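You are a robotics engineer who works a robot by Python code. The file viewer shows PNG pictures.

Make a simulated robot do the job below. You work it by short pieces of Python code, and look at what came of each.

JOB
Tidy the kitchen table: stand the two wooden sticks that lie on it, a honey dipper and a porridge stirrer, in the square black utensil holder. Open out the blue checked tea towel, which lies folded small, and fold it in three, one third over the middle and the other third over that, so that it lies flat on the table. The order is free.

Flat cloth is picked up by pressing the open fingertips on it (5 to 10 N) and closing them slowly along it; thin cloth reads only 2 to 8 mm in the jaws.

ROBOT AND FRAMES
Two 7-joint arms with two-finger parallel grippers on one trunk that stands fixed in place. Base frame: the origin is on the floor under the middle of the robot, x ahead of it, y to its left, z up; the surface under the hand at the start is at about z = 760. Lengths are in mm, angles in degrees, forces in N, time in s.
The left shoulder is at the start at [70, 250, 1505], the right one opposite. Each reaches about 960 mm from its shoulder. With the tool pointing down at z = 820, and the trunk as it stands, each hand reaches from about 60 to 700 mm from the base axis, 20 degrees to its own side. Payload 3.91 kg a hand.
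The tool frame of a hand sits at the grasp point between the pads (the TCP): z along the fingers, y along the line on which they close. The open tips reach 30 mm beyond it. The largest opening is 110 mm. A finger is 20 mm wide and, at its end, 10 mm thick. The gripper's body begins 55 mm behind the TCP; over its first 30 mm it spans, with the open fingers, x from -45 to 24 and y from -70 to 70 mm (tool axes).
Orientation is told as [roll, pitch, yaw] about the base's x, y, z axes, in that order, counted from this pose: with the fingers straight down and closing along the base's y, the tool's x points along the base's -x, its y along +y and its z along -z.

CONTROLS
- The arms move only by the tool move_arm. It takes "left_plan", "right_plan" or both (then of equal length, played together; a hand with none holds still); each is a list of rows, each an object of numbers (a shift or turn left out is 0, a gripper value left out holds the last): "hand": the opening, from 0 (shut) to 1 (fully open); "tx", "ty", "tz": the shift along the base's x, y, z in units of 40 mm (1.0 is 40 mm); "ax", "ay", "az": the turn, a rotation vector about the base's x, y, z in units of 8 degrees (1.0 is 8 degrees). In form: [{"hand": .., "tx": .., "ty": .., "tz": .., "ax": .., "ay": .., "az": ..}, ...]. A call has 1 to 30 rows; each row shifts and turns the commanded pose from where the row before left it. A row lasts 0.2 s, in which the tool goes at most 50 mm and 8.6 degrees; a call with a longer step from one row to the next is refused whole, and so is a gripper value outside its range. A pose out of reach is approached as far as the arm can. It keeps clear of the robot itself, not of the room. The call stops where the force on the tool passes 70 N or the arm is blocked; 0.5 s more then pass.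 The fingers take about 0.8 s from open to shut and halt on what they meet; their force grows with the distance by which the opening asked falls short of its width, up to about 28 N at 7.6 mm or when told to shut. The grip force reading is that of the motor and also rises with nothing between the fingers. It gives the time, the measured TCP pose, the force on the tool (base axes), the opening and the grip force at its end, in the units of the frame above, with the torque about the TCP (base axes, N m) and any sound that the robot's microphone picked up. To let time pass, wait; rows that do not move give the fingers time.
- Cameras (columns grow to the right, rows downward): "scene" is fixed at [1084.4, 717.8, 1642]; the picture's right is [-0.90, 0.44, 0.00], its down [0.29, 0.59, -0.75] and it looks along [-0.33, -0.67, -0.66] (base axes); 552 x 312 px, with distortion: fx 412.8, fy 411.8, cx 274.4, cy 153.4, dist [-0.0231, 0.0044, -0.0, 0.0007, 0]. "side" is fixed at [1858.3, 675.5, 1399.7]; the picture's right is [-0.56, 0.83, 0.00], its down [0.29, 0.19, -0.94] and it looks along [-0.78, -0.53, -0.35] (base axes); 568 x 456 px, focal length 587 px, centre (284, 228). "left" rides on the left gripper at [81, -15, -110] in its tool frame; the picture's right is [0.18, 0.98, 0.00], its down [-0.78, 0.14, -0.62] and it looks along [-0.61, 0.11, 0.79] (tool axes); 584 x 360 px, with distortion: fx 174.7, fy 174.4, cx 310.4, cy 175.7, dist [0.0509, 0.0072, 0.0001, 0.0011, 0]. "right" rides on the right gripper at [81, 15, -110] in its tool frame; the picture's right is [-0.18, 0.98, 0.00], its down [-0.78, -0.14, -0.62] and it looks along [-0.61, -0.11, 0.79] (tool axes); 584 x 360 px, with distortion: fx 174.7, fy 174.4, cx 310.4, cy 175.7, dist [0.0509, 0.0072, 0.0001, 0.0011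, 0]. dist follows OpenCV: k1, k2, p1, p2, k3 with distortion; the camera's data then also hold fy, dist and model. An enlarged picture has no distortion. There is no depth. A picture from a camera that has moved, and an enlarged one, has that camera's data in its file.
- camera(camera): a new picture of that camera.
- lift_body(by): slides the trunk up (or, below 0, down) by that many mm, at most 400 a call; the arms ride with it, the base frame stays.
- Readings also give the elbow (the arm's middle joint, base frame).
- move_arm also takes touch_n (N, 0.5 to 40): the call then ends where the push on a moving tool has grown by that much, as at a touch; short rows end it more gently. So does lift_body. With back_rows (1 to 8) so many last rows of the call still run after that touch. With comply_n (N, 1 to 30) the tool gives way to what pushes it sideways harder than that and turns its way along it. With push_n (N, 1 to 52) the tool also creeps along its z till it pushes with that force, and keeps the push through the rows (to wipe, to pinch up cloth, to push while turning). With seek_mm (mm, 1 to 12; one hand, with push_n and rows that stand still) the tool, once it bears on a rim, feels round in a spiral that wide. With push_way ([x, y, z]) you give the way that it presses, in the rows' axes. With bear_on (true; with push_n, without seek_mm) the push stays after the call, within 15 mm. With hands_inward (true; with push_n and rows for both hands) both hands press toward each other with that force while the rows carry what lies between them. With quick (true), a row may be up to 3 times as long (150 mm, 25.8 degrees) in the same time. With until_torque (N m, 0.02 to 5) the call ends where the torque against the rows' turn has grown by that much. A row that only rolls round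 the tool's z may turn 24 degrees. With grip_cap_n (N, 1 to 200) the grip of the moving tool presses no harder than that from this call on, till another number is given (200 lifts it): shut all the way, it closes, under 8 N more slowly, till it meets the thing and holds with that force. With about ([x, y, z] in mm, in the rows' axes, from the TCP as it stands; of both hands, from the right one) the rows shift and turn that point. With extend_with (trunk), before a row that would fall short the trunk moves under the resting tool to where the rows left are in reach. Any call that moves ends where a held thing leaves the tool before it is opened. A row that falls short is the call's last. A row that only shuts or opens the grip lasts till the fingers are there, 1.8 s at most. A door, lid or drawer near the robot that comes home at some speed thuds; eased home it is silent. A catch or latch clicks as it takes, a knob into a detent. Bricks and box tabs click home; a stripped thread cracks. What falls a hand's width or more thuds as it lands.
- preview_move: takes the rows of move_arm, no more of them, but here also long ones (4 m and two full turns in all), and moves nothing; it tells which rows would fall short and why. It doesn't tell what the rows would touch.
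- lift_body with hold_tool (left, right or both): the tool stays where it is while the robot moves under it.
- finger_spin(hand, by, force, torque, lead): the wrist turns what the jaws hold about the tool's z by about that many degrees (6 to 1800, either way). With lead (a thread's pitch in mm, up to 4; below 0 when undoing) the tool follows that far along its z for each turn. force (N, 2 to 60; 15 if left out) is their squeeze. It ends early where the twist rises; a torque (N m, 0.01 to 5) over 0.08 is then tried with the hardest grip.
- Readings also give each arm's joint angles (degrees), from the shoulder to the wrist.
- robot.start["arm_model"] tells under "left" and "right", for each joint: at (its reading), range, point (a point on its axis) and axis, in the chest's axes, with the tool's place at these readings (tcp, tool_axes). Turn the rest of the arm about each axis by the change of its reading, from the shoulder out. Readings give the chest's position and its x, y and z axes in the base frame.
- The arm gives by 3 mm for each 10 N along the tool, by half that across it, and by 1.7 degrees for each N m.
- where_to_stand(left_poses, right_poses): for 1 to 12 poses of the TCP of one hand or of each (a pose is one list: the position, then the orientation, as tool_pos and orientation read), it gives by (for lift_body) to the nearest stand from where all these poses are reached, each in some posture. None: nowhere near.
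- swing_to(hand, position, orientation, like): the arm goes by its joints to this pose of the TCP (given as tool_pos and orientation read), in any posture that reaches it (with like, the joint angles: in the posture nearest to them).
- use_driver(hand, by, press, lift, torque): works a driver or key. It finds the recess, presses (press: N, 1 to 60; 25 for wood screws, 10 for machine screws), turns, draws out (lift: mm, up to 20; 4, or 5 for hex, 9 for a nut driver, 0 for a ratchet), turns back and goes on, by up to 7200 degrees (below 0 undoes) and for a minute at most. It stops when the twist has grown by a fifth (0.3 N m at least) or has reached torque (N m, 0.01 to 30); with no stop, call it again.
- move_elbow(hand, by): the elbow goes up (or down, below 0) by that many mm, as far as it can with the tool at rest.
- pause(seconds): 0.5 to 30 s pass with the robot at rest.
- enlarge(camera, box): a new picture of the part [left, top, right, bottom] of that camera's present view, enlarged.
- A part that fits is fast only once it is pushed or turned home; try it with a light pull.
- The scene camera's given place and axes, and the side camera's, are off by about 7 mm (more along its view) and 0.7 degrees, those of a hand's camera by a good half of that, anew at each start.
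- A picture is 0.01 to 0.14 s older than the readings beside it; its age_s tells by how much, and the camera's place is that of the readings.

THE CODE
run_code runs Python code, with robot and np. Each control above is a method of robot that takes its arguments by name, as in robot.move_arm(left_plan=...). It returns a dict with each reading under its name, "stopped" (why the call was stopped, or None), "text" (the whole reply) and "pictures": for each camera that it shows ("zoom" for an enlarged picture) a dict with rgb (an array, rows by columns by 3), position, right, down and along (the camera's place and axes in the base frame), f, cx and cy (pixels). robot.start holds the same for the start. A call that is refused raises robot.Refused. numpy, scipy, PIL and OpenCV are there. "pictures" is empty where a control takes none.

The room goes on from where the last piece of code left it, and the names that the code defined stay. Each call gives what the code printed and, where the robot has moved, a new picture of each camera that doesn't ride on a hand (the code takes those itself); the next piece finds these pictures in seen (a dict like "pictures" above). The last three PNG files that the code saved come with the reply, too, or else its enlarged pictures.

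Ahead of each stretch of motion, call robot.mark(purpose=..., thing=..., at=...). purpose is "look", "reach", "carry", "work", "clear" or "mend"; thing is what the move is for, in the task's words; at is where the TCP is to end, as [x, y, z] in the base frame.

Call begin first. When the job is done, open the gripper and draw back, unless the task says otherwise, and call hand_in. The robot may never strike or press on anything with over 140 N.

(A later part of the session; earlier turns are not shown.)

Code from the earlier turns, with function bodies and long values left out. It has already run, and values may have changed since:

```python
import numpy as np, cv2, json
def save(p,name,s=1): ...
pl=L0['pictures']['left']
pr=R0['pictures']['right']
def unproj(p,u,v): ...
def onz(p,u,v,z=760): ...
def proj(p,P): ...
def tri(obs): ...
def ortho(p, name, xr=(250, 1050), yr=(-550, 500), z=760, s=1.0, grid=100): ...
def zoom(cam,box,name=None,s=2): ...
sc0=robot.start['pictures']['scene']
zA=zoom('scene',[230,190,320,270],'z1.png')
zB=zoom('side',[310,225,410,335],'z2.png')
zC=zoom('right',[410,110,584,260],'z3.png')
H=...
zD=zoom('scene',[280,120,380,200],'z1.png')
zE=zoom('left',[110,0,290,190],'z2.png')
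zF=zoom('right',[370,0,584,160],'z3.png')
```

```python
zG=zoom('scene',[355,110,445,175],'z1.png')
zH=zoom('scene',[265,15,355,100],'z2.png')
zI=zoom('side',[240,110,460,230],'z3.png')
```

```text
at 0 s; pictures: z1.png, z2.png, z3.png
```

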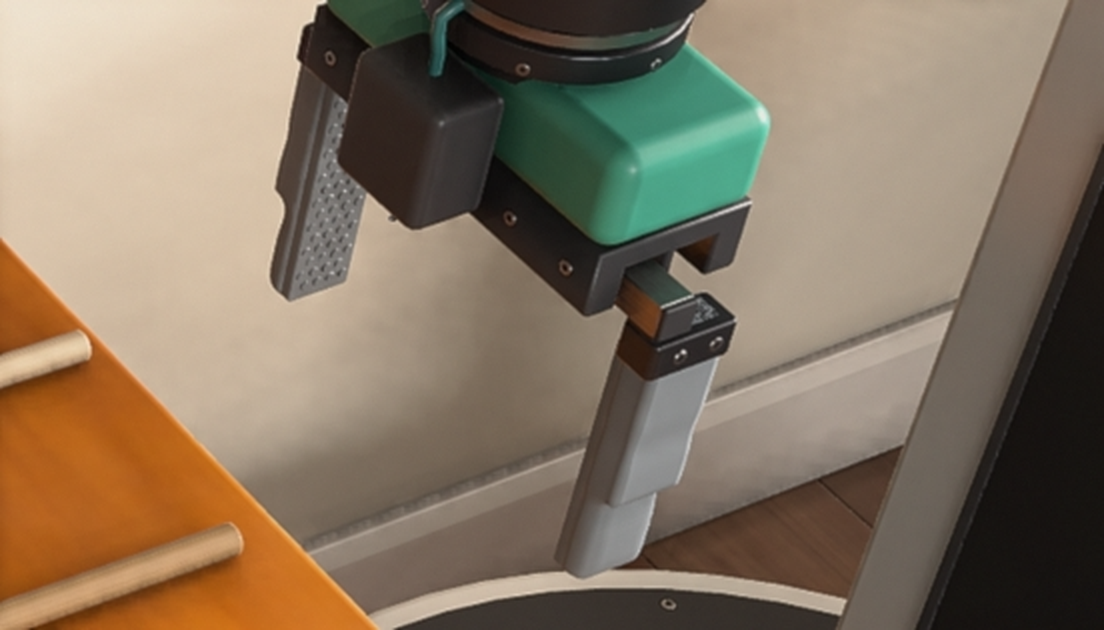

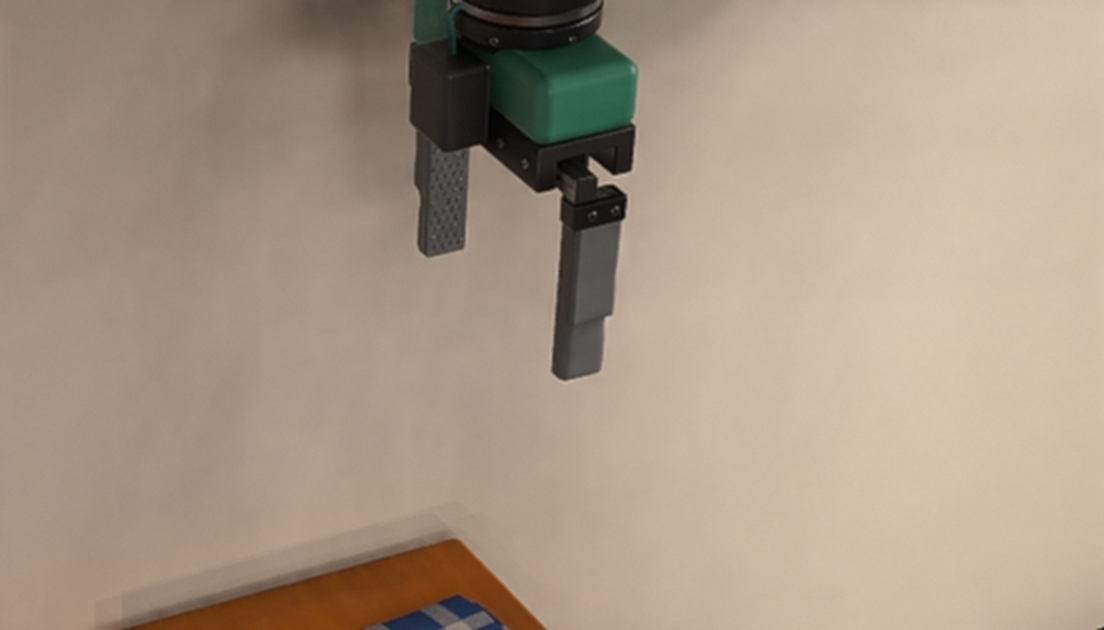

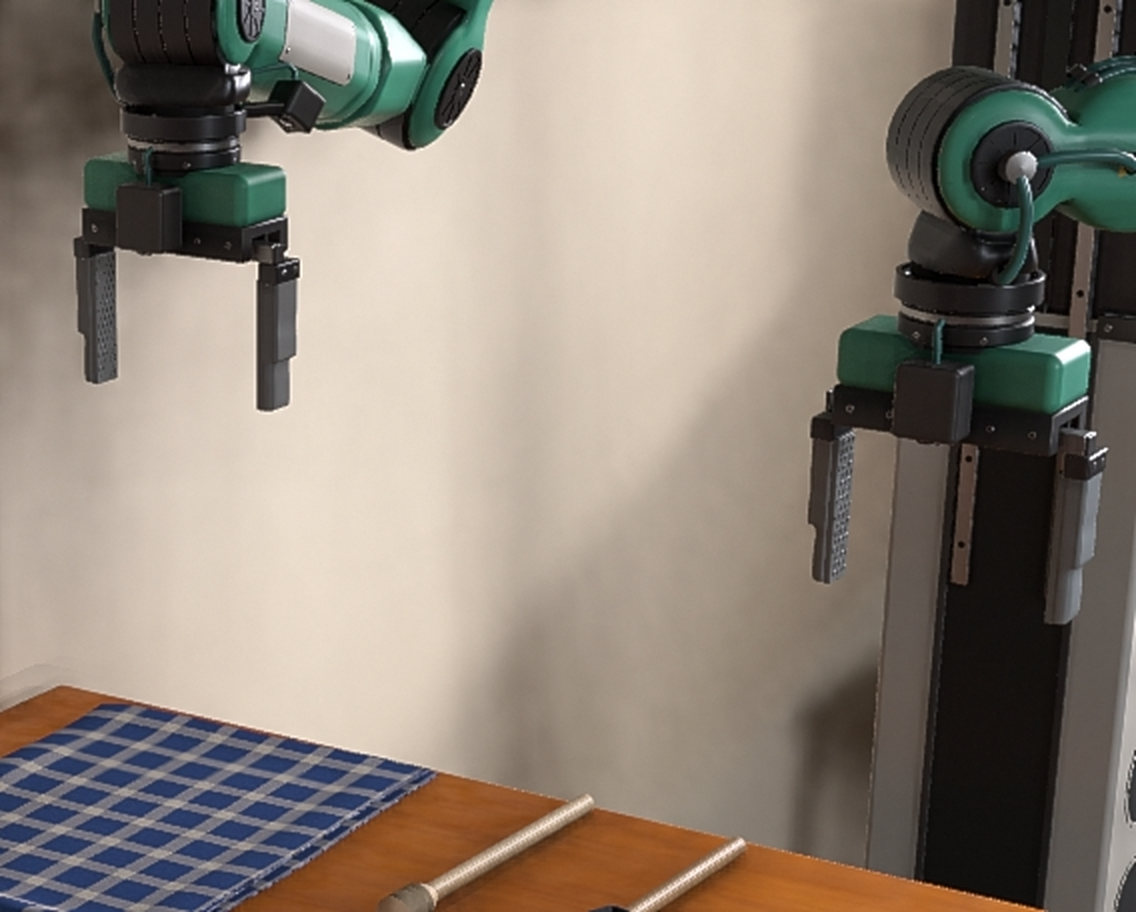

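```python
from scipy.optimize import least_squares
from scipy.spatial.transform import Rotation as Rot
camof={id(zA):'scene',id(zD):'scene',id(zG):'scene',id(zH):'scene',id(zB):'side',id(zI):'side',id(zC):'right',id(zF):'right',id(zE):'left',id(pr):'right',id(pl):'left'}
PT=dict(H)
PT.update({'tc':[(zH,457,538),(zI,63,685),(pr,430,121)],
'tw':[(zD,596,72),(zB,277,53),(zF,229,110)],
'dend':[(zD,722,201),(zB,521,98),(zE,362,20),(zF,549,60)],
'send':[(zD,845,358),(zB,765,167),(zE,673,125),(zF,877,26)],
'dneck':[(zD,358,317),(zE,487,505),(zF,436,571)],
'sneck':[(zD,420,506),(zF,653,596)]})
CP=[([485.3,104,946.6],[(zG,290,301),(zI,829,584)]),([465.3,104,946.6],[(zG,346,282),(zI,846,581),(pl,488,270)]),
([485.3,214,946.6],[(zG,556,560),(zI,1045,620)]),([465.3,214,946.6],[(pl,752,312)]),
([472.7,-363,984.3],[(zH,429,257),(zI,97,384)]),([452.7,-363,984.3],[(zH,465,249),(zI,117,381),(pr,477,302)]),
([472.7,-253,984.3],[(zH,552,372),(zI,257,407)]),([452.7,-253,984.3],[(pr,737,256)])]
cams=['scene','side','left','right']
def corr(p,c):
    q=dict(p); B=np.stack([p['right'],p['down'],p['along']],1)
    B2=B@Rot.from_rotvec(np.radians(c[3:6])).as_matrix()
    q['position']=np.array(p['position'])+B@c[:3]; q['right'],q['down'],q['along']=B2.T
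    return q
keys=list(PT)
X0=np.array([tri([(p,u/2-.25,v/2-.25) for p,u,v in PT[k]])[0] for k in keys])
def res(x):
    C={c:x[6*i:6*i+6] for i,c in enumerate(cams)}; X=x[24:-1].reshape(-1,3); zt=x[-1]; r=[]
    for c in cams:
        s=1 if c in('scene','side') else .55
        r+=list(C[c][:3]/(np.array([4,4,7])*s))+list(C[c][3:]/(0.45*s))
    def ob(P,o,sig):
        for p,u,v in o:
            q=corr(p,C[camof[id(p)]]); d=np.linalg.norm(P-q['position'])
            e=(proj(q,np.array([P]))[0]-[u/2-.25,v/2-.25])*d/p['f']; r.extend(e/max(sig,d/p['f']*.7))
    for k,P in zip(keys,X): ob(P,PT[k],1.0)
    for P,o in CP: ob(np.array(P,float),o,1.2)
    for k,dz in [('Db',1),('Cb',1),('Ab',1),('tc',0),('tw',2),('dend',6),('send',6)]: r.append((X[keys.index(k)][2]-zt-dz)/1.0)
    r.append((zt-760)/5)
    return np.array(r)
s=least_squares(res,np.r_[np.zeros(24),X0.ravel(),760],loss='soft_l1')
CC={c:s.x[6*i:6*i+6] for i,c in enumerate(cams)}
for c in cams: print(c,CC[c].round(2))
print('zt',s.x[-1],'rms',np.sqrt(np.mean(s.fun**2)),np.abs(s.fun).max())
XP=dict(zip(keys,s.x[24:-1].reshape(-1,3)))
for k in keys: print(k,XP[k].round(1))
ortho(corr(sc0,CC['scene']),'o1.png',xr=(330,1000),yr=(-550,500),z=s.x[-1],s=1.2,grid=50)
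ortho(corr(pr,CC['right']),'o2.png',xr=(330,1000),yr=(-550,500),z=s.x[-1],s=1.2,grid=50)
ortho(corr(pl,CC['left']),'o3.png',xr=(330,1000),yr=(-550,500),z=s.x[-1],s=1.2,grid=50)
```

```text
scene [-1.49  1.12 -6.65 -0.61  0.43 -0.14]
side [ 4.79  0.23  2.84 -0.23 -0.44  0.09]
left [ 1.29 -3.4   7.67  0.15 -0.   -0.01]
right [5.76 2.4  5.58 0.04 0.04 0.03]
zt 759.1576975377267 rms 0.8198747159331149 2.9550418456753973
A [832.1 117.4 884.1]
B [777.4 137.1 884.3]
C [801.3 204.9 883.1]
D [856.8 184.4 883.7]
Db [857.2 184.8 760.3]
Cb [801.  205.  760.2]
Ab [831.8 117.8 760.3]
tc [ 393.4 -455.2  758.9]
tw [ 400.3 -169.9  760.6]
dend [405.6 -69.3 765.2]
send [415.7  30.8 765.6]
dneck [580.3 -70.1 771.5]
sneck [611.3  30.2 771.9]
at 0 s; pictures: o1.png, o2.png, o3.png
```

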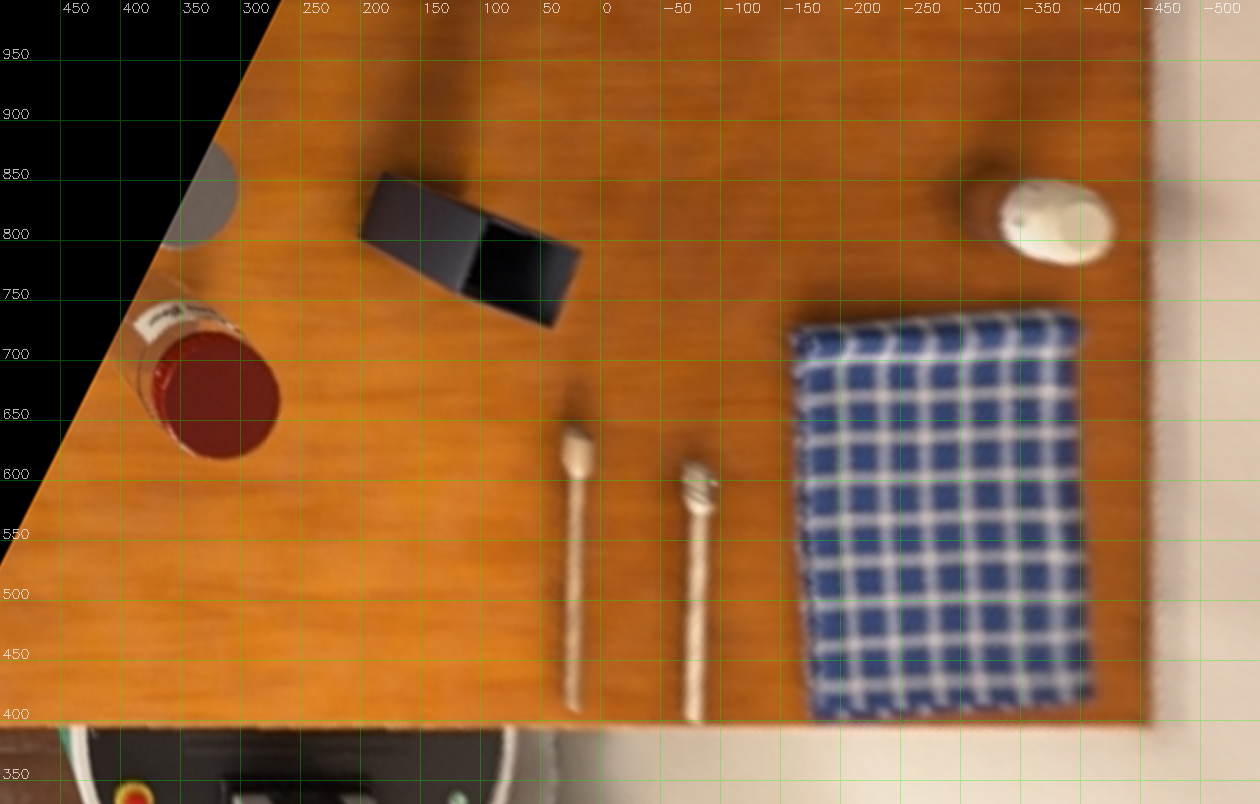

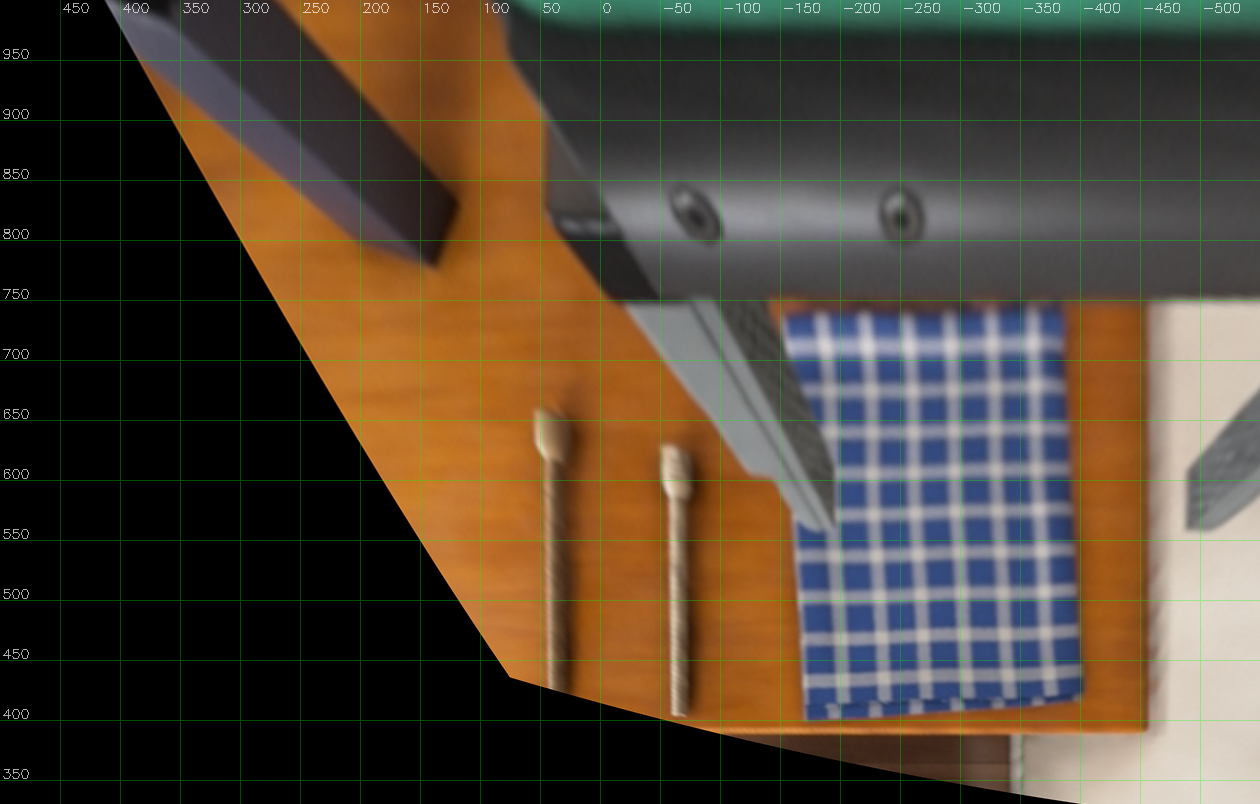

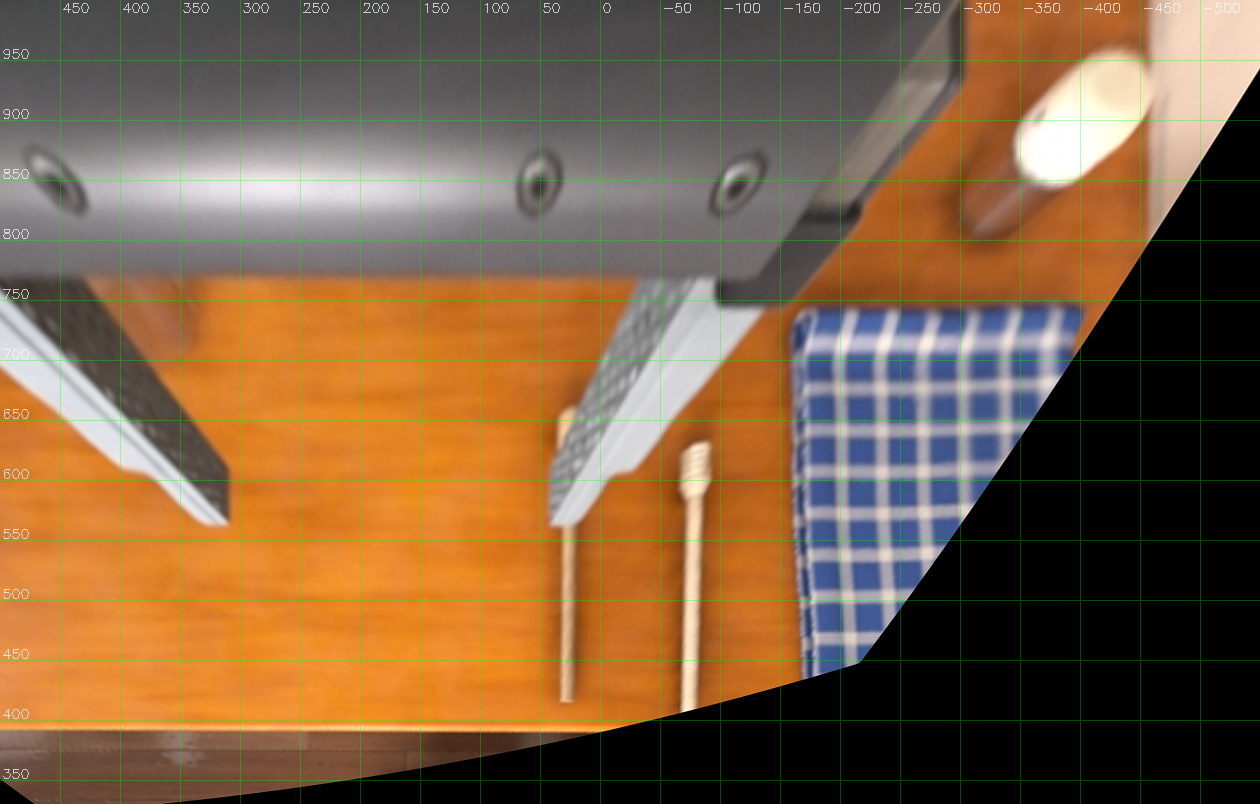

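```python
from scipy.spatial.transform import Slerp
from scipy.interpolate import PchipInterpolator
R0=np.diag([-1.,1,-1])
ST=dict(robot.start)
def E(r=0,p=0,y=0): return Rot.from_euler('xyz',[r,p,y],degrees=True)
def eul(R): return list(R.as_euler('xyz',degrees=True).round(1))
def cur(h): return np.array(ST[h+'_tool_pos'],float),E(*ST[h+'_orientation']),min(1,ST[h+'_opening']/110)
def upd(r,show=True):
    for k,v in r.items():
        if k!='pictures': ST[k]=v
    if show:
        print('t',r.get('t'),'stopped:',r.get('stopped'))
        for h in('left','right'):
            if h+'_tool_pos' in r: print(' ',h,r[h+'_tool_pos'],r[h+'_orientation'],'F',r[h+'_ft_force'],'open',r[h+'_opening'],'gf',r[h+'_grip_force'],'elb',r[h+'_elbow'])
        extra=[l for l in r['text'].split('\n') if not l.startswith(('left_','right_','t:','chest','trunk'))]
        if extra: print('  ',extra)
    return r
def curve(h,wps,v=45,w=8,start=None):
    p,R,o=start or cur(h); Ps=[p];Rs=[R];Os=[None]
    for wp in wps:
        Ps.append(np.array(wp[0],float)); Rs.append(wp[1] if len(wp)>1 and wp[1] is not None else Rs[-1]); Os.append(wp[2] if len(wp)>2 else None)
    s=[0]
    for i in range(1,len(Ps)): s.append(s[-1]+max(np.linalg.norm(Ps[i]-Ps[i-1])/v,np.degrees((Rs[i]*Rs[i-1].inv()).magnitude())/w,1e-3))
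    rv=np.array([(r*Rs[0].inv()).as_rotvec() for r in Rs])
    fp=PchipInterpolator(s,np.array(Ps)); fr=PchipInterpolator(s,rv)
    hasO=any(x is not None for x in Os)
    Os[0]=o
    for i in range(1,len(Os)):
        if Os[i] is None: Os[i]=Os[i-1]
    return dict(S=s[-1],f=lambda t:(fp(t),Rot.from_rotvec(fr(t))*Rs[0],(float(np.interp(t,s,Os)) if hasO else None)),s=s)
def ease(n,a=2):
    wt=np.ones(n)
    for i in range(min(a,n//2)): wt[i]=wt[-1-i]=(i+1)/(a+1)
    return np.r_[0,np.cumsum(wt)]/wt.sum()
def rows(c,n):
    ts=ease(n)*c['S']; out=[]; p,R,o=c['f'](0)
    for t in ts[1:]:
        p2,R2,o2=c['f'](min(t,c['S'])); d=(p2-p)/40; a=np.degrees((R2*R.inv()).as_rotvec())/8
        r=dict(tx=float(d[0]),ty=float(d[1]),tz=float(d[2]),ax=float(a[0]),ay=float(a[1]),az=float(a[2]))
        if o2 is not None: r['hand']=float(np.clip(o2,0,1))
        out.append(r); p,R=p2,R2
    return out
def ok(rs): return all(np.linalg.norm([r['tx'],r['ty'],r['tz']])*40<49.5 and np.linalg.norm([r['ax'],r['ay'],r['az']])*8<8.5 for r in rs)
def plan(left=None,right=None,v=42,w=7.5,n=None):
    cs={h:curve(h,x,v,w) for h,x in(('left',left),('right',right)) if x}
    n=n or max(1,int(np.ceil(max(c['S'] for c in cs.values())))+(2 if max(c['S'] for c in cs.values())>2 else 0))
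    while True:
        P={h+'_plan':rows(c,n) for h,c in cs.items()}
        if all(ok(x) for x in P.values()): return P
        n+=1
def run(P,show=True,**kw):
    n=len(next(iter(P.values())))
    for i in range(0,n,30):
        r=robot.move_arm(**{k:x[i:i+30] for k,x in P.items()},**kw); upd(r,show and (i+30>=n or bool(r['stopped'])))
        if r['stopped']: break
    return r
def go(left=None,right=None,v=42,w=7.5,n=None,**kw): return run(plan(left,right,v,w,n),**kw)
def prev(left=None,right=None,v=42,w=7.5):
    P=plan(left,right,v,w); n=len(next(iter(P.values())))
    if n>30: P={h+'_plan':rows(curve(h,x,v,w),30) for h,x in(('left',left),('right',right)) if x}
    print(n,robot.preview_move(**P)['text'])
def pic(cam): return corr(robot.camera(camera=cam)['pictures'][cam],CC[cam])
def zm(cam,box,name=None,s=2): return corr(zoom(cam,box,name,s),CC[cam])
def zat(cam,P,half,name=None,s=2):
    p=pic(cam); u=proj(p,np.array([P],float))[0]; d=np.linalg.norm(np.array(P)-p['position']); hw=half*p['f']/d
    H_,W_=p['rgb'].shape[:2]; hh=hw*H_/W_
    hw=min(hw,W_/2);hh=min(hh,H_/2)
    u=[np.clip(u[0],hw,W_-hw),np.clip(u[1],hh,H_-hh)]
    return zm(cam,[u[0]-hw,u[1]-hh,u[0]+hw,u[1]+hh],name,s)
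print(robot.where_to_stand(left_poses=[[590,30,792,0,0,0],[800,180,945,0,-78,-20],[790,185,1080,0,-78,-20]],right_poses=[[563,-70,792,0,0,0],[790,140,925,0,-78,15],[780,140,1060,0,-78,15]])['text'])
print(robot.where_to_stand(left_poses=[[760,250,790,0,0,0],[410,200,790,0,0,0],[400,200,1300,0,-45,0]],right_poses=[[760,-380,790,0,0,0],[410,-180,790,0,0,0],[400,-280,1300,0,-45,0]])['text'])
```

```text
by: -400.0
by: -500.0
at 0 s; pictures: scene, side
```

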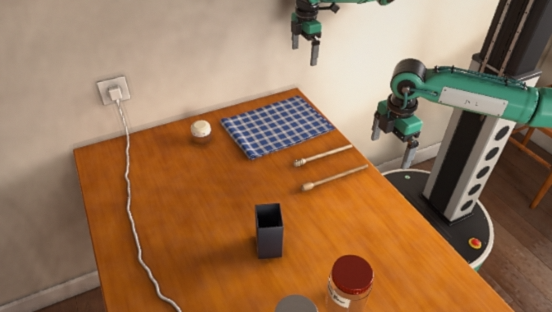

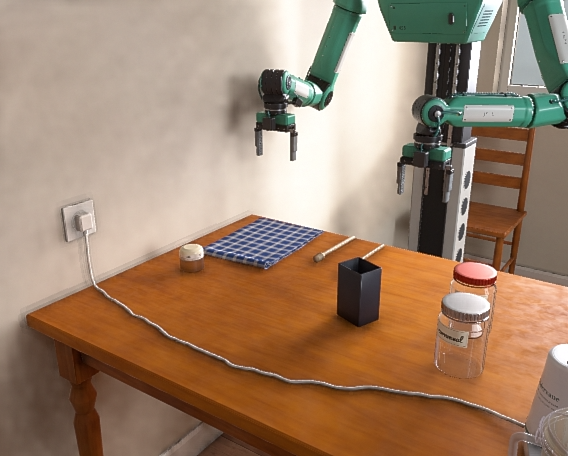

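```python
zs=zm('scene',[90,65,140,115],'z1.png'); zt_=zm('side',[50,190,110,250],'z2.png')
AM=robot.start['arm_model']
def fk(h,q,chest=None):
    m=AM[h]; Rm=np.eye(3); t=np.zeros(3); pts=[]
    for i in range(7):
        p=np.array(m['point'][i]); pts.append(Rm@p+t)
        Ri=Rot.from_rotvec(np.array(m['axis'][i])/np.linalg.norm(m['axis'][i])*np.radians(q[i]-m['at'][i])).as_matrix()
        t=t+Rm@(p-Ri@p); Rm=Rm@Ri
    c=np.array(ST['chest position'] if chest is None else chest)
    return Rm@np.array(m['tcp'])+t+c, Rm@np.array(m['tool_axes']).T, np.array(pts)+c
def ik(h,P,R,cz,q0=None,wq=0.02):
    m=AM[h]; lo,hi=np.array(m['range']).T; q0=np.array(ST[h+'_joint angles'] if q0 is None else q0,float); Rt=R.as_matrix()@R0
    def f(q):
        p,Rq,_=fk(h,q,[3.2,.4,cz]); return np.r_[p-P,np.degrees(Rot.from_matrix(Rq@Rt.T).as_rotvec())*3,wq*(q-q0)]
    s=least_squares(f,np.clip(q0,lo+3.1,hi-3.1),bounds=(lo+3,hi-3))
    return s.x.round(0),round(float(np.linalg.norm(s.fun[:6])),1),fk(h,s.x,[3.2,.4,cz])[2][3].round(0)
for cz in(1355,1255,1155):
    print(cz)
    for h,P,R in[('left',[590,30,792],E()),('left',[800,180,945],E(0,-78,-20)),('left',[790,185,1080],E(0,-78,-20)),('left',[563,-70,792],E()),('right',[563,-70,792],E()),('right',[790,140,925],E(0,-78,15)),('left',[760,250,790],E()),('right',[760,-380,790],E()),('right',[420,-190,790],E()),('right',[420,-380,790],E())]:
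        print('  ',h,P,*ik(h,np.array(P),R,cz))
r=robot.preview_move(**plan(left=[([590,30,850],E(),0.4)]))
print(r)
```

```text
1355
   left [590, 30, 792] [ 35.   5. -53.  63.  31. -84.  42.] 0.0 [ 312.  269. 1037.]
   left [800, 180, 945] [ 32.  20. -38.  66.   8.  -6.  26.] 0.0 [ 284.  376. 1041.]
   left [790, 185, 1080] [ 37.  29. -40.  85.  13. -24.  31.] 0.0 [ 296.  432. 1079.]
   left [563, -70, 792] [ 36.  -5. -56.  57.  27. -83.  48.] 0.0 [ 313.  196. 1042.]
   right [563, -70, 792] [ 20.  -3. -25.  73.   6. -92.  25.] 0.0 [ 225. -222.  988.]
   right [790, 140, 925] [ 45. -13. -61.  33. -63. -28. 105.] 0.1 [ 351. -140. 1093.]
   left [760, 250, 790] [ 59.   2. -44.   6.  43. -61.   3.] 11.0 [ 420.  251. 1162.]
   right [760, -380, 790] [ 58.  10. -12.   6.  17. -60. -10.] 18.9 [ 414. -315. 1163.]
   right [420, -190, 790] [ -2.  11. -20. 102.  10. -96.  22.] 0.0 [  74. -323.  962.]
   right [420, -380, 790] [ -6.  25.  -3.  99.  24. -91.   7.] 0.0 [  51. -416.  992.]
1255
   left [590, 30, 792] [ 38.   8. -51.  77.  34. -97.  46.] 0.0 [327. 289. 951.]
   left [800, 180, 945] [ 36.  26. -41.  79.  11. -19.  31.] 0.0 [297. 415. 970.]
   left [790, 185, 1080] [ 43.  31. -39.  92.  21. -35.  28.] 0.0 [ 321.  446. 1013.]
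   left [563, -70, 792] [ 39.  -3. -54.  71.  29. -97.  52.] 0.0 [329. 216. 952.]
   right [563, -70, 792] [  22.   -2.  -25.   86.    8. -107.   26.] 0.0 [ 239. -226.  893.]
   right [790, 140, 925] [ 35. -18. -29.  55. -46. -25.  51.] 0.1 [ 303. -114.  959.]
   left [760, 250, 790] [ 56.  12. -44.  37.  42. -82.  14.] 0.0 [ 402.  322. 1045.]
   right [760, -380, 790] [ 54.  14. -13.  29.  19. -83.  -6.] 0.0 [ 397. -338. 1044.]
   right [420, -190, 790] [   1.   12.  -19.  115.   13. -111.   24.] 0.0 [  96. -327.  864.]
   right [420, -380, 790] [  -4.   27.    1.  112.   28. -106.    9.] 0.0 [  62. -430.  898.]
1155
   left [590, 30, 792] [  43.    8.  -48.   86.   38. -109.   50.] 0.0 [352. 294. 876.]
   left [800, 180, 945] [ 42.  30. -41.  88.  18. -30.  29.] 0.0 [319. 437. 904.]
   left [790, 185, 1080] [ 51.  31. -36.  96.  28. -45.  24.] 0.0 [352. 445. 949.]
   left [563, -70, 792] [  44.   -3.  -52.   81.   33. -109.   56.] 0.0 [354. 217. 876.]
   right [563, -70, 792] [  39.   13.  -45.   94.   38. -112.   49.] 0.0 [ 326. -326.  858.]
   right [790, 140, 925] [ 39. -18. -30.  66. -30. -36.  36.] 0.0 [ 320. -118.  872.]
   left [760, 250, 790] [ 58.  17. -42.  51.  44. -95.  19.] 0.0 [405. 354. 963.]
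   right [760, -380, 790] [ 54.  16. -13.  46.  20. -98.  -2.] 0.0 [ 392. -357.  944.]
   right [420, -190, 790] [  23.   35.  -41.  124.   45. -112.   56.] 0.0 [ 213. -471.  854.]
   right [420, -380, 790] [   1.   41.   -4.  121.   45. -112.   25.] 0.0 [  97. -512.  854.]
{'stopped': None, 'text': 'every row is in reach', 'every row is in reach': '', 'pictures': {}}
at 0 s; pictures: scene, side, z1.png, z2.png
```

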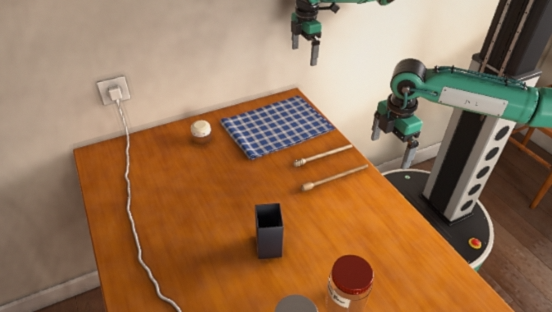

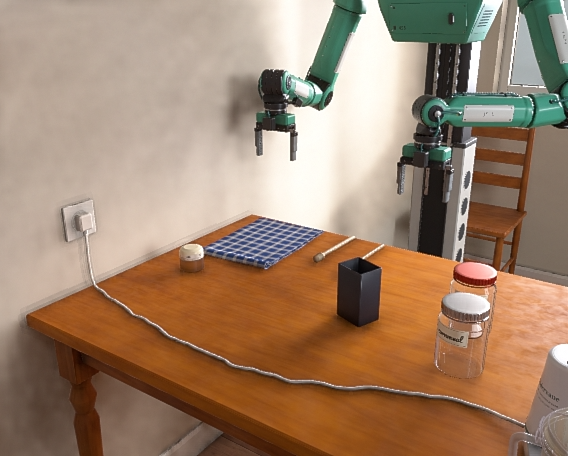

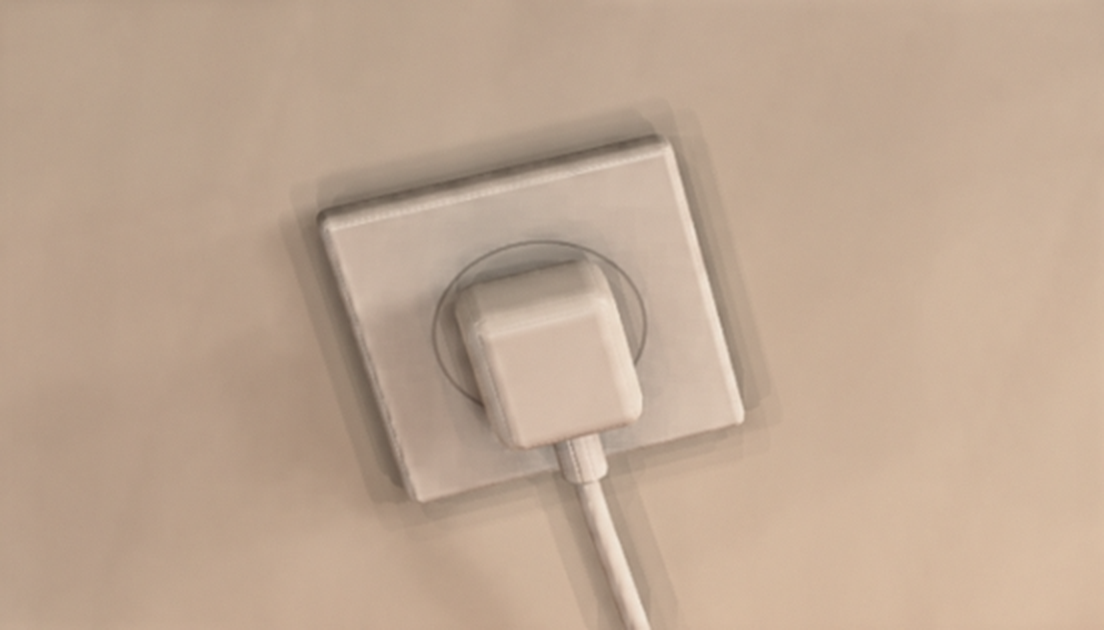

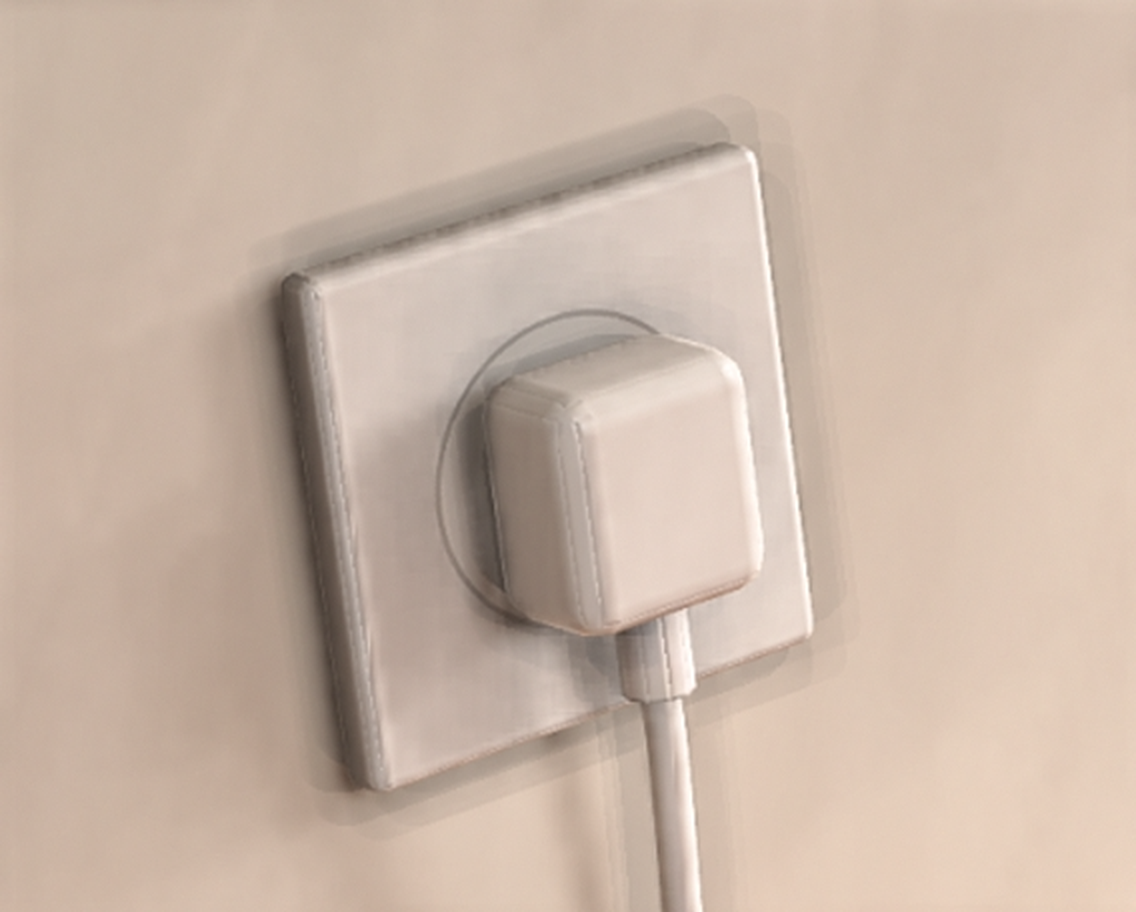

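```python
def T(*o): return tri([(p,u/2-.25,v/2-.25) for p,u,v in o])
print(T((zs,326,230),(zt_,316,292)),T((zs,742,420),(zt_,810,635)))
robot.mark(purpose='reach',thing='porridge stirrer',at=[590,30,792])
go(left=[([590,30.3,992],E(),0.4)])
upd(robot.lift_body(by=-160))
p1=pic('left'); save(p1,'l.png',2)
ortho(p1,'o1.png',xr=(400,700),yr=(-150,150),z=770,s=2.5,grid=50)
```

```text
(array([1089.47002504, -459.98270541,  970.84788553]), [array([-0.1, -0.1]), array([0.6, 0.3])]) (array([1008.33786474, -461.91522873,  889.8923611 ]), [array([0.3, 0.7]), array([-0.3, -0.8])])
t 2.0 stopped: None
  left [588.6, 30.5, 993.1] [-0.4, -0.1, 0.0] F [0.0, 0.6, -0.1] open 44.2 gf 0.1 elb [313.2, 285.3, 1187.4]
  right [462.7, -308.4, 1014.3] [0.1, 0.2, 0.0] F [0.0, -0.6, -0.1] open 110.1 gf 0.1 elb [102.3, -386.8, 1132.8]
   ["left joints allow a turn about the tool's z of: [230.0, -130.0]"]
t 4.5 stopped: None
  left [589.1, 29.4, 832.8] [-0.4, -0.2, 0.1] F [0.1, 0.5, 0.6] open 44.2 gf 0.1 elb [316.1, 286.9, 1029.6]
  right [461.1, -309.4, 854.9] [0.1, 0.2, 0.0] F [0.8, 0.7, -0.4] open 110.1 gf 0.0 elb [103.9, -388.1, 969.8]
at 5 s; pictures: scene, side, l.png, o1.png
```

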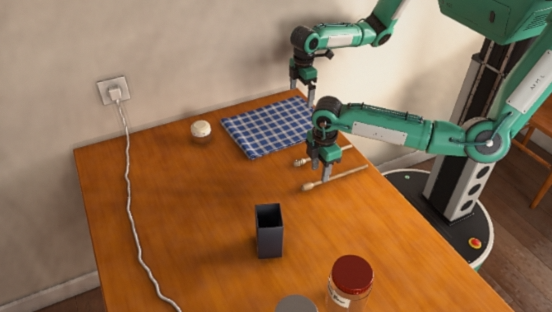

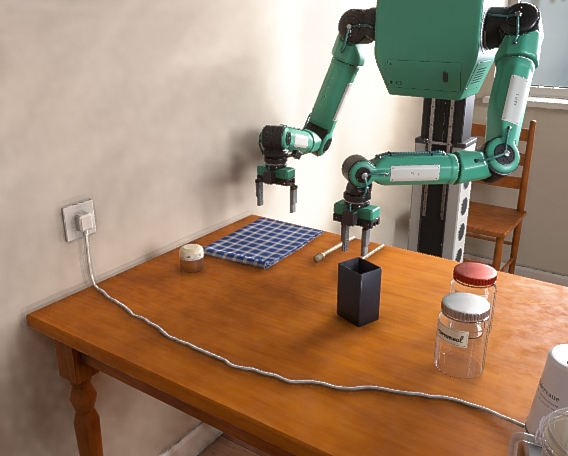

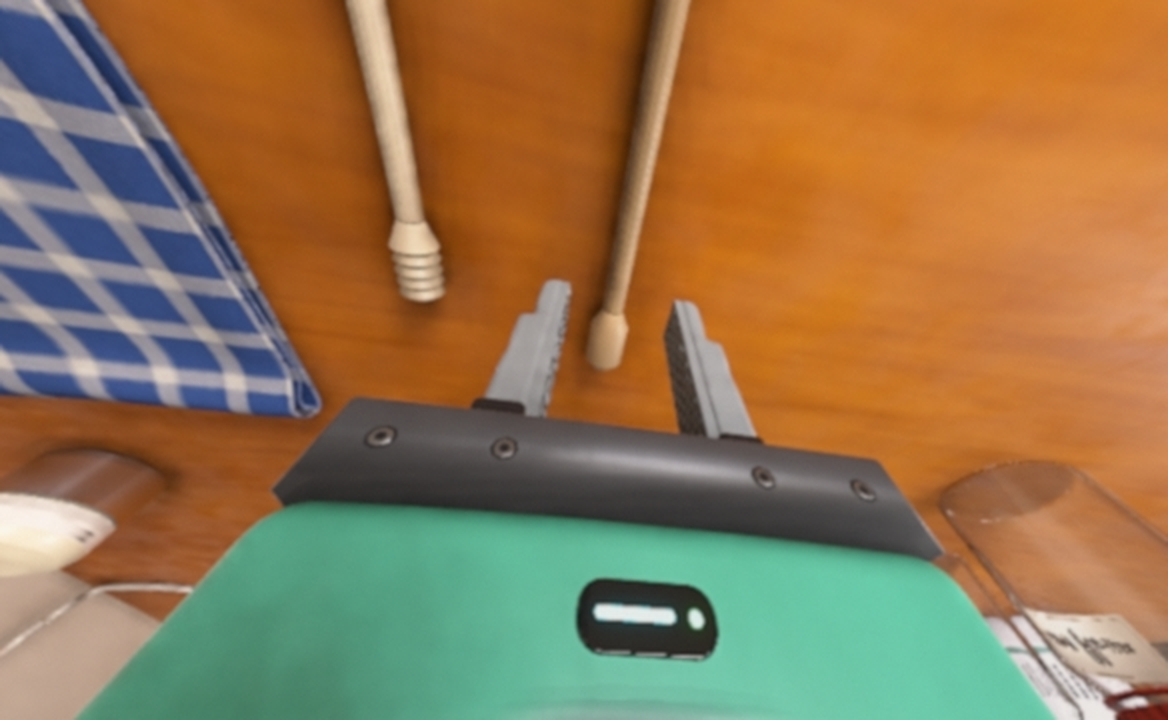

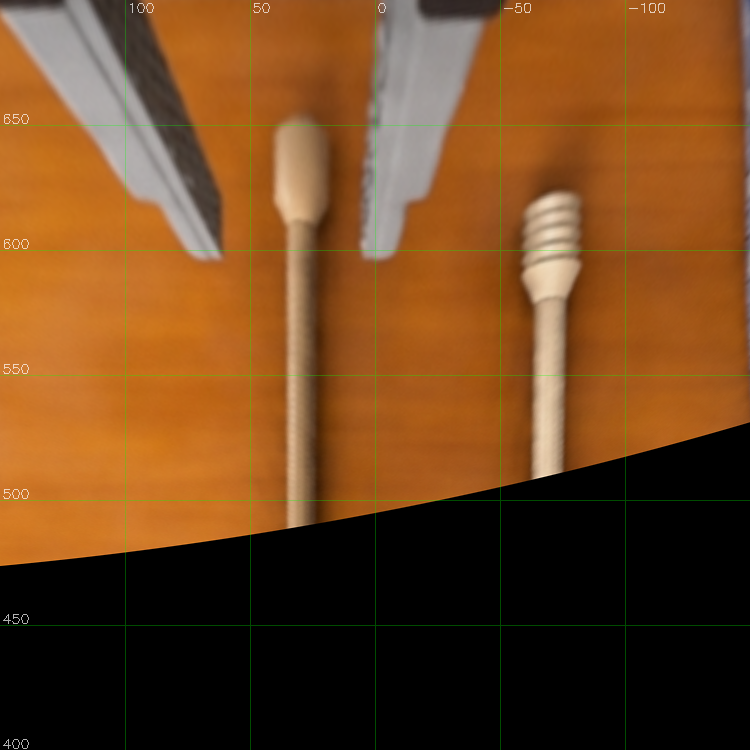

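```python
go(left=[([588,30,792.5],E(),0.3)],v=20)
def grip(**hs):
    n=hs.pop('n',1); kw={k:hs.pop(k) for k in list(hs) if k not in('left','right')}
    return run({h+'_plan':[dict(hand=float(o))]*n for h,o in hs.items()},**kw)
grip(left=0)
p1=pic('left'); save(p1,'l.png',2)
z=zat('side',[560,30,790],150,'z1.png')
```

```text
t 6.4 stopped: None
  left [587.9, 31.6, 793.5] [0.4, -0.2, 0.1] F [0.3, 0.2, 0.0] open 33.8 gf 0.0 elb [310.7, 277.7, 1025.1]
  right [461.0, -308.4, 854.1] [0.2, 0.2, 0.0] F [0.2, 0.9, 0.1] open 110.1 gf 0.1 elb [106.1, -386.9, 971.7]
   ["left joints allow a turn about the tool's z of: [230.0, -140.0]"]
t 7.2 stopped: None
  left [587.9, 31.4, 793.7] [0.4, -0.1, 0.1] F [0.3, 0.2, 0.1] open 9.3 gf 27.9 elb [308.7, 274.9, 1022.8]
  right [461.0, -308.4, 854.1] [0.2, 0.2, 0.0] F [0.1, 0.2, -0.8] open 110.1 gf 0.0 elb [106.1, -386.9, 971.7]
   ["left joints allow a turn about the tool's z of: [230.0, -140.0]"]
at 7 s; pictures: scene, side, l.png, z1.png
```

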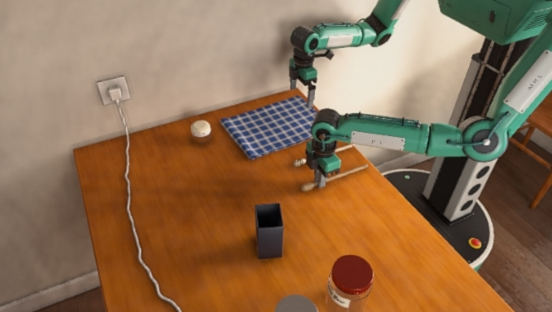

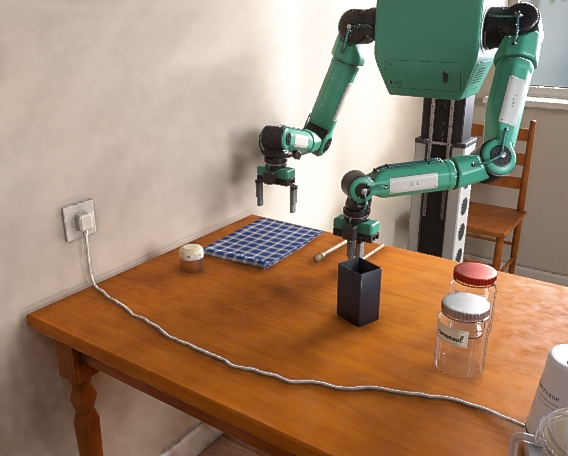

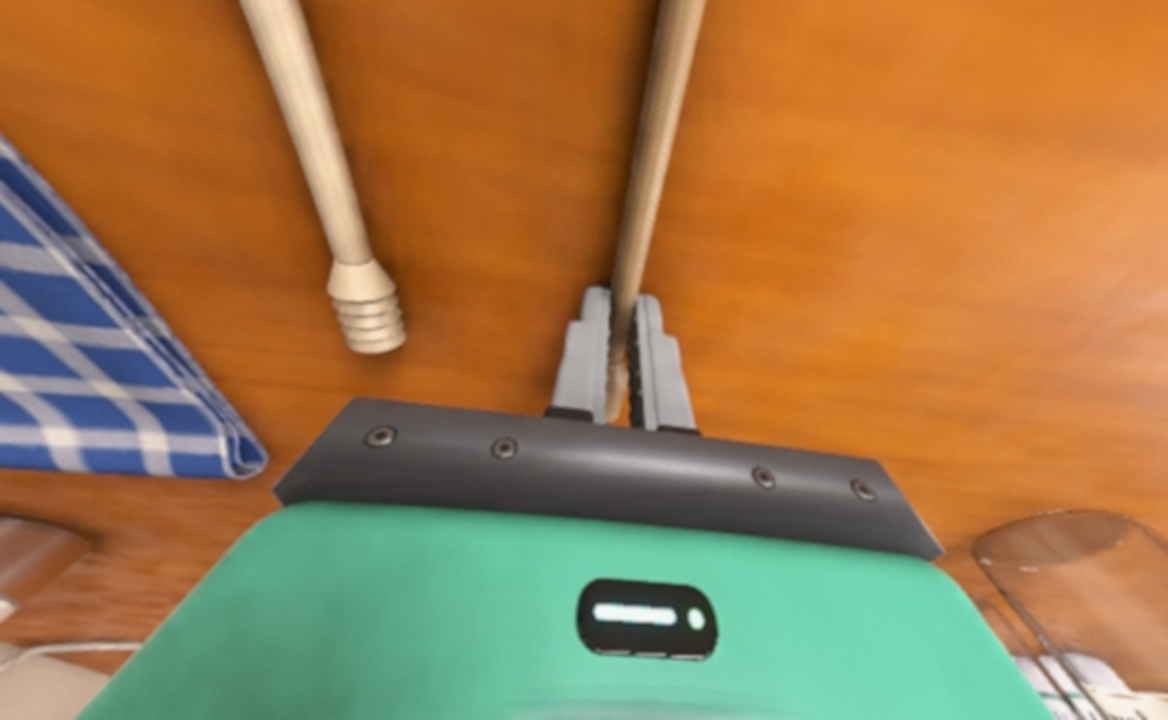

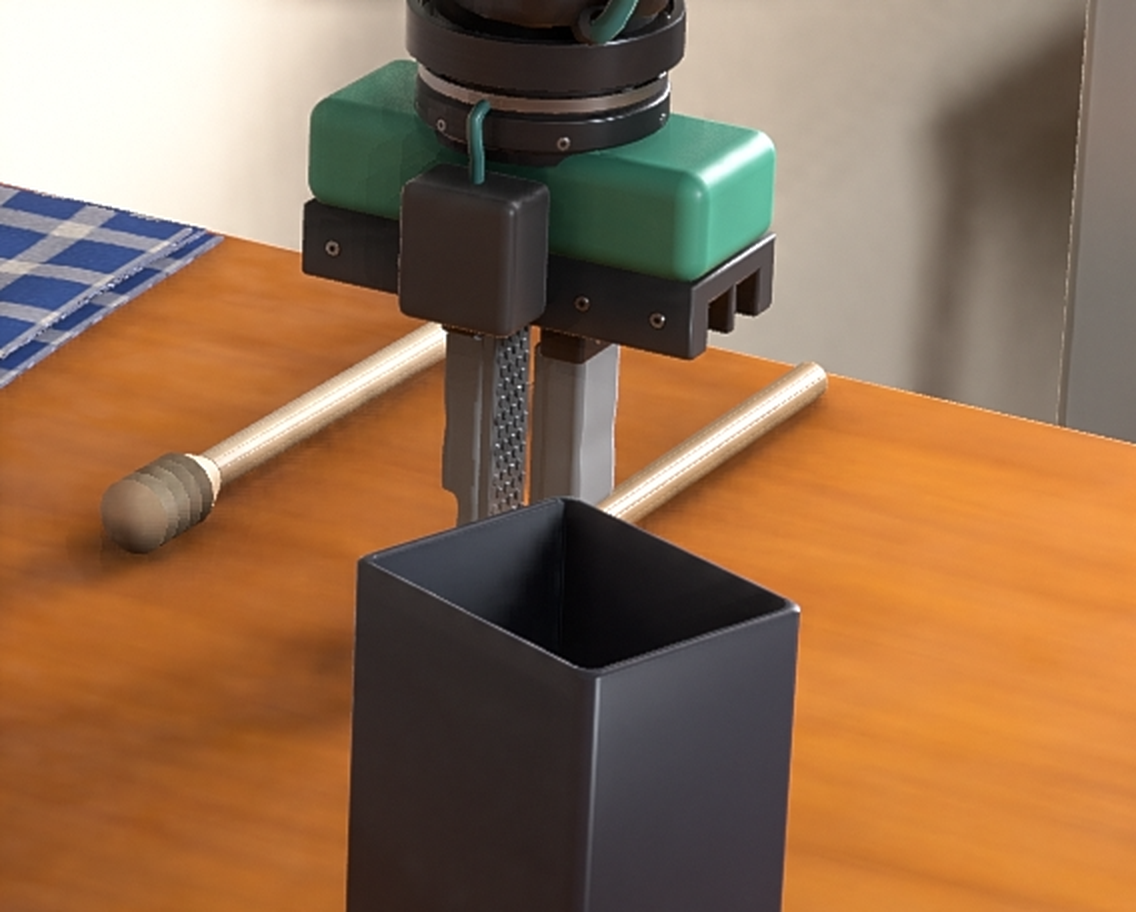

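```python
CMD={}
_cur=cur
def cur(h):
    m=_cur(h)
    if h in CMD and np.linalg.norm(CMD[h][0]-m[0])<3 and np.degrees((CMD[h][1]*m[1].inv()).magnitude())<1.2: return CMD[h][0],CMD[h][1],m[2]
    return m
def go(left=None,right=None,v=42,w=7.5,n=None,**kw):
    tg={}
    for h,x in(('left',left),('right',right)):
        if x: c=curve(h,x,v,w); tg[h]=c['f'](c['S'])[:2]
    r=run(plan(left,right,v,w,n),**kw)
    for h in tg:
        if r['stopped'] or 'push_n' in kw: CMD.pop(h,None)
        else: CMD[h]=tg[h]
    return r
hc=np.array([817,161,0.]); hu=np.array([.94,-.34,0]); hv=np.array([.34,.94,0]); Z=np.array([0,0,1.])
p,R,_=cur('left'); foot=R.inv().apply(np.array([415.7,31,765.6])-p)
Rin=E(0,-76,-20)
def tcp_for(f,R=Rin): return f-R.apply(foot)
above=tcp_for(hc+15*hv+905*Z); final=tcp_for(hc+15*hv-13*hu+767*Z); print(above,final)
wp=[([590,35,850],E(0,-4,0)),([650,90,1000],E(0,-40,-10)),(above+[-35,-5,25],E(0,-70,-18)),(above,Rin)]
c=curve('left',wp)
for t in np.linspace(0,c['S'],12):
    p,R,_=c['f'](t); print(p.round(0),(p+R.apply(foot)).round(0))
prev(left=wp+[(final,Rin)])
```

```text
[ 836.01250018  170.34862826 1078.85763373] [823.79250018 174.76862826 940.85763373]
[588.  31. 794.] [416.  31. 766.]
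[589.  34. 841.] [419.  34. 804.]
[594.  40. 880.] [427.  41. 828.]
[604.  50. 915.] [446.  57. 841.]
[618.  64. 948.] [474.  76. 850.]
[635.  79. 978.] [509.  96. 859.]
[ 655.   94. 1007.] [546. 113. 871.]
[ 683.  112. 1038.] [593. 132. 890.]
[ 720.  133. 1069.] [648. 151. 911.]
[ 760.  152. 1093.] [708. 167. 927.]
[ 799.  165. 1104.] [766. 175. 933.]
[ 836.  170. 1079.] [822. 175. 905.]
18 every row is in reach
at 7 s; pictures: scene, side
```

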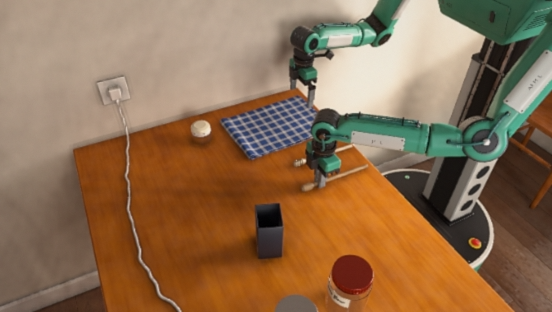

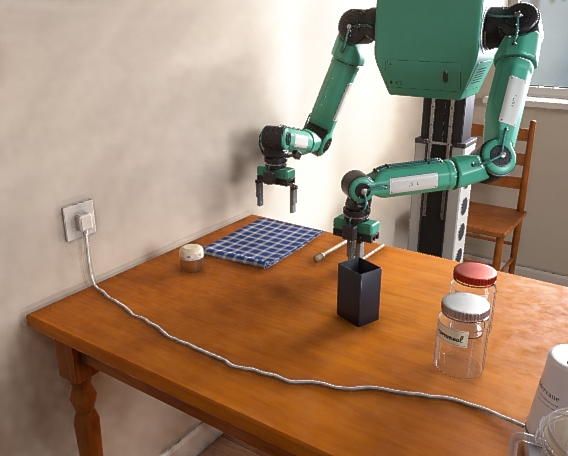

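```python
robot.mark(purpose='carry',thing='porridge stirrer',at=list(final.round()))
go(left=wp)
za=zat('scene',[820,170,930],160,'z1.png'); zb=zat('side',[820,170,960],190,'z2.png')
p,R,_=_cur('left'); f=p+R.apply(foot); print(f,proj(za,f[None])*2,proj(zb,f[None])*2)
```

```text
t 10.8 stopped: None
  left [835.5, 171.5, 1078.6] [0.5, -75.7, -20.6] F [-0.5, -0.2, 0.0] open 9.3 gf 27.8 elb [340.2, 412.6, 1094.2]
  right [462.7, -307.0, 854.5] [0.1, 0.2, 0.0] F [0.1, 0.2, -0.4] open 110.1 gf 0.1 elb [104.1, -389.3, 969.1]
   ["left joints allow a turn about the tool's z of: [330.0, -160.0]"]
[820.87281729 176.94358269 904.82133925] [[562.8511701 389.5726729]] [[581.46371531 616.87033993]]
at 11 s; pictures: scene, side, z1.png, z2.png
```

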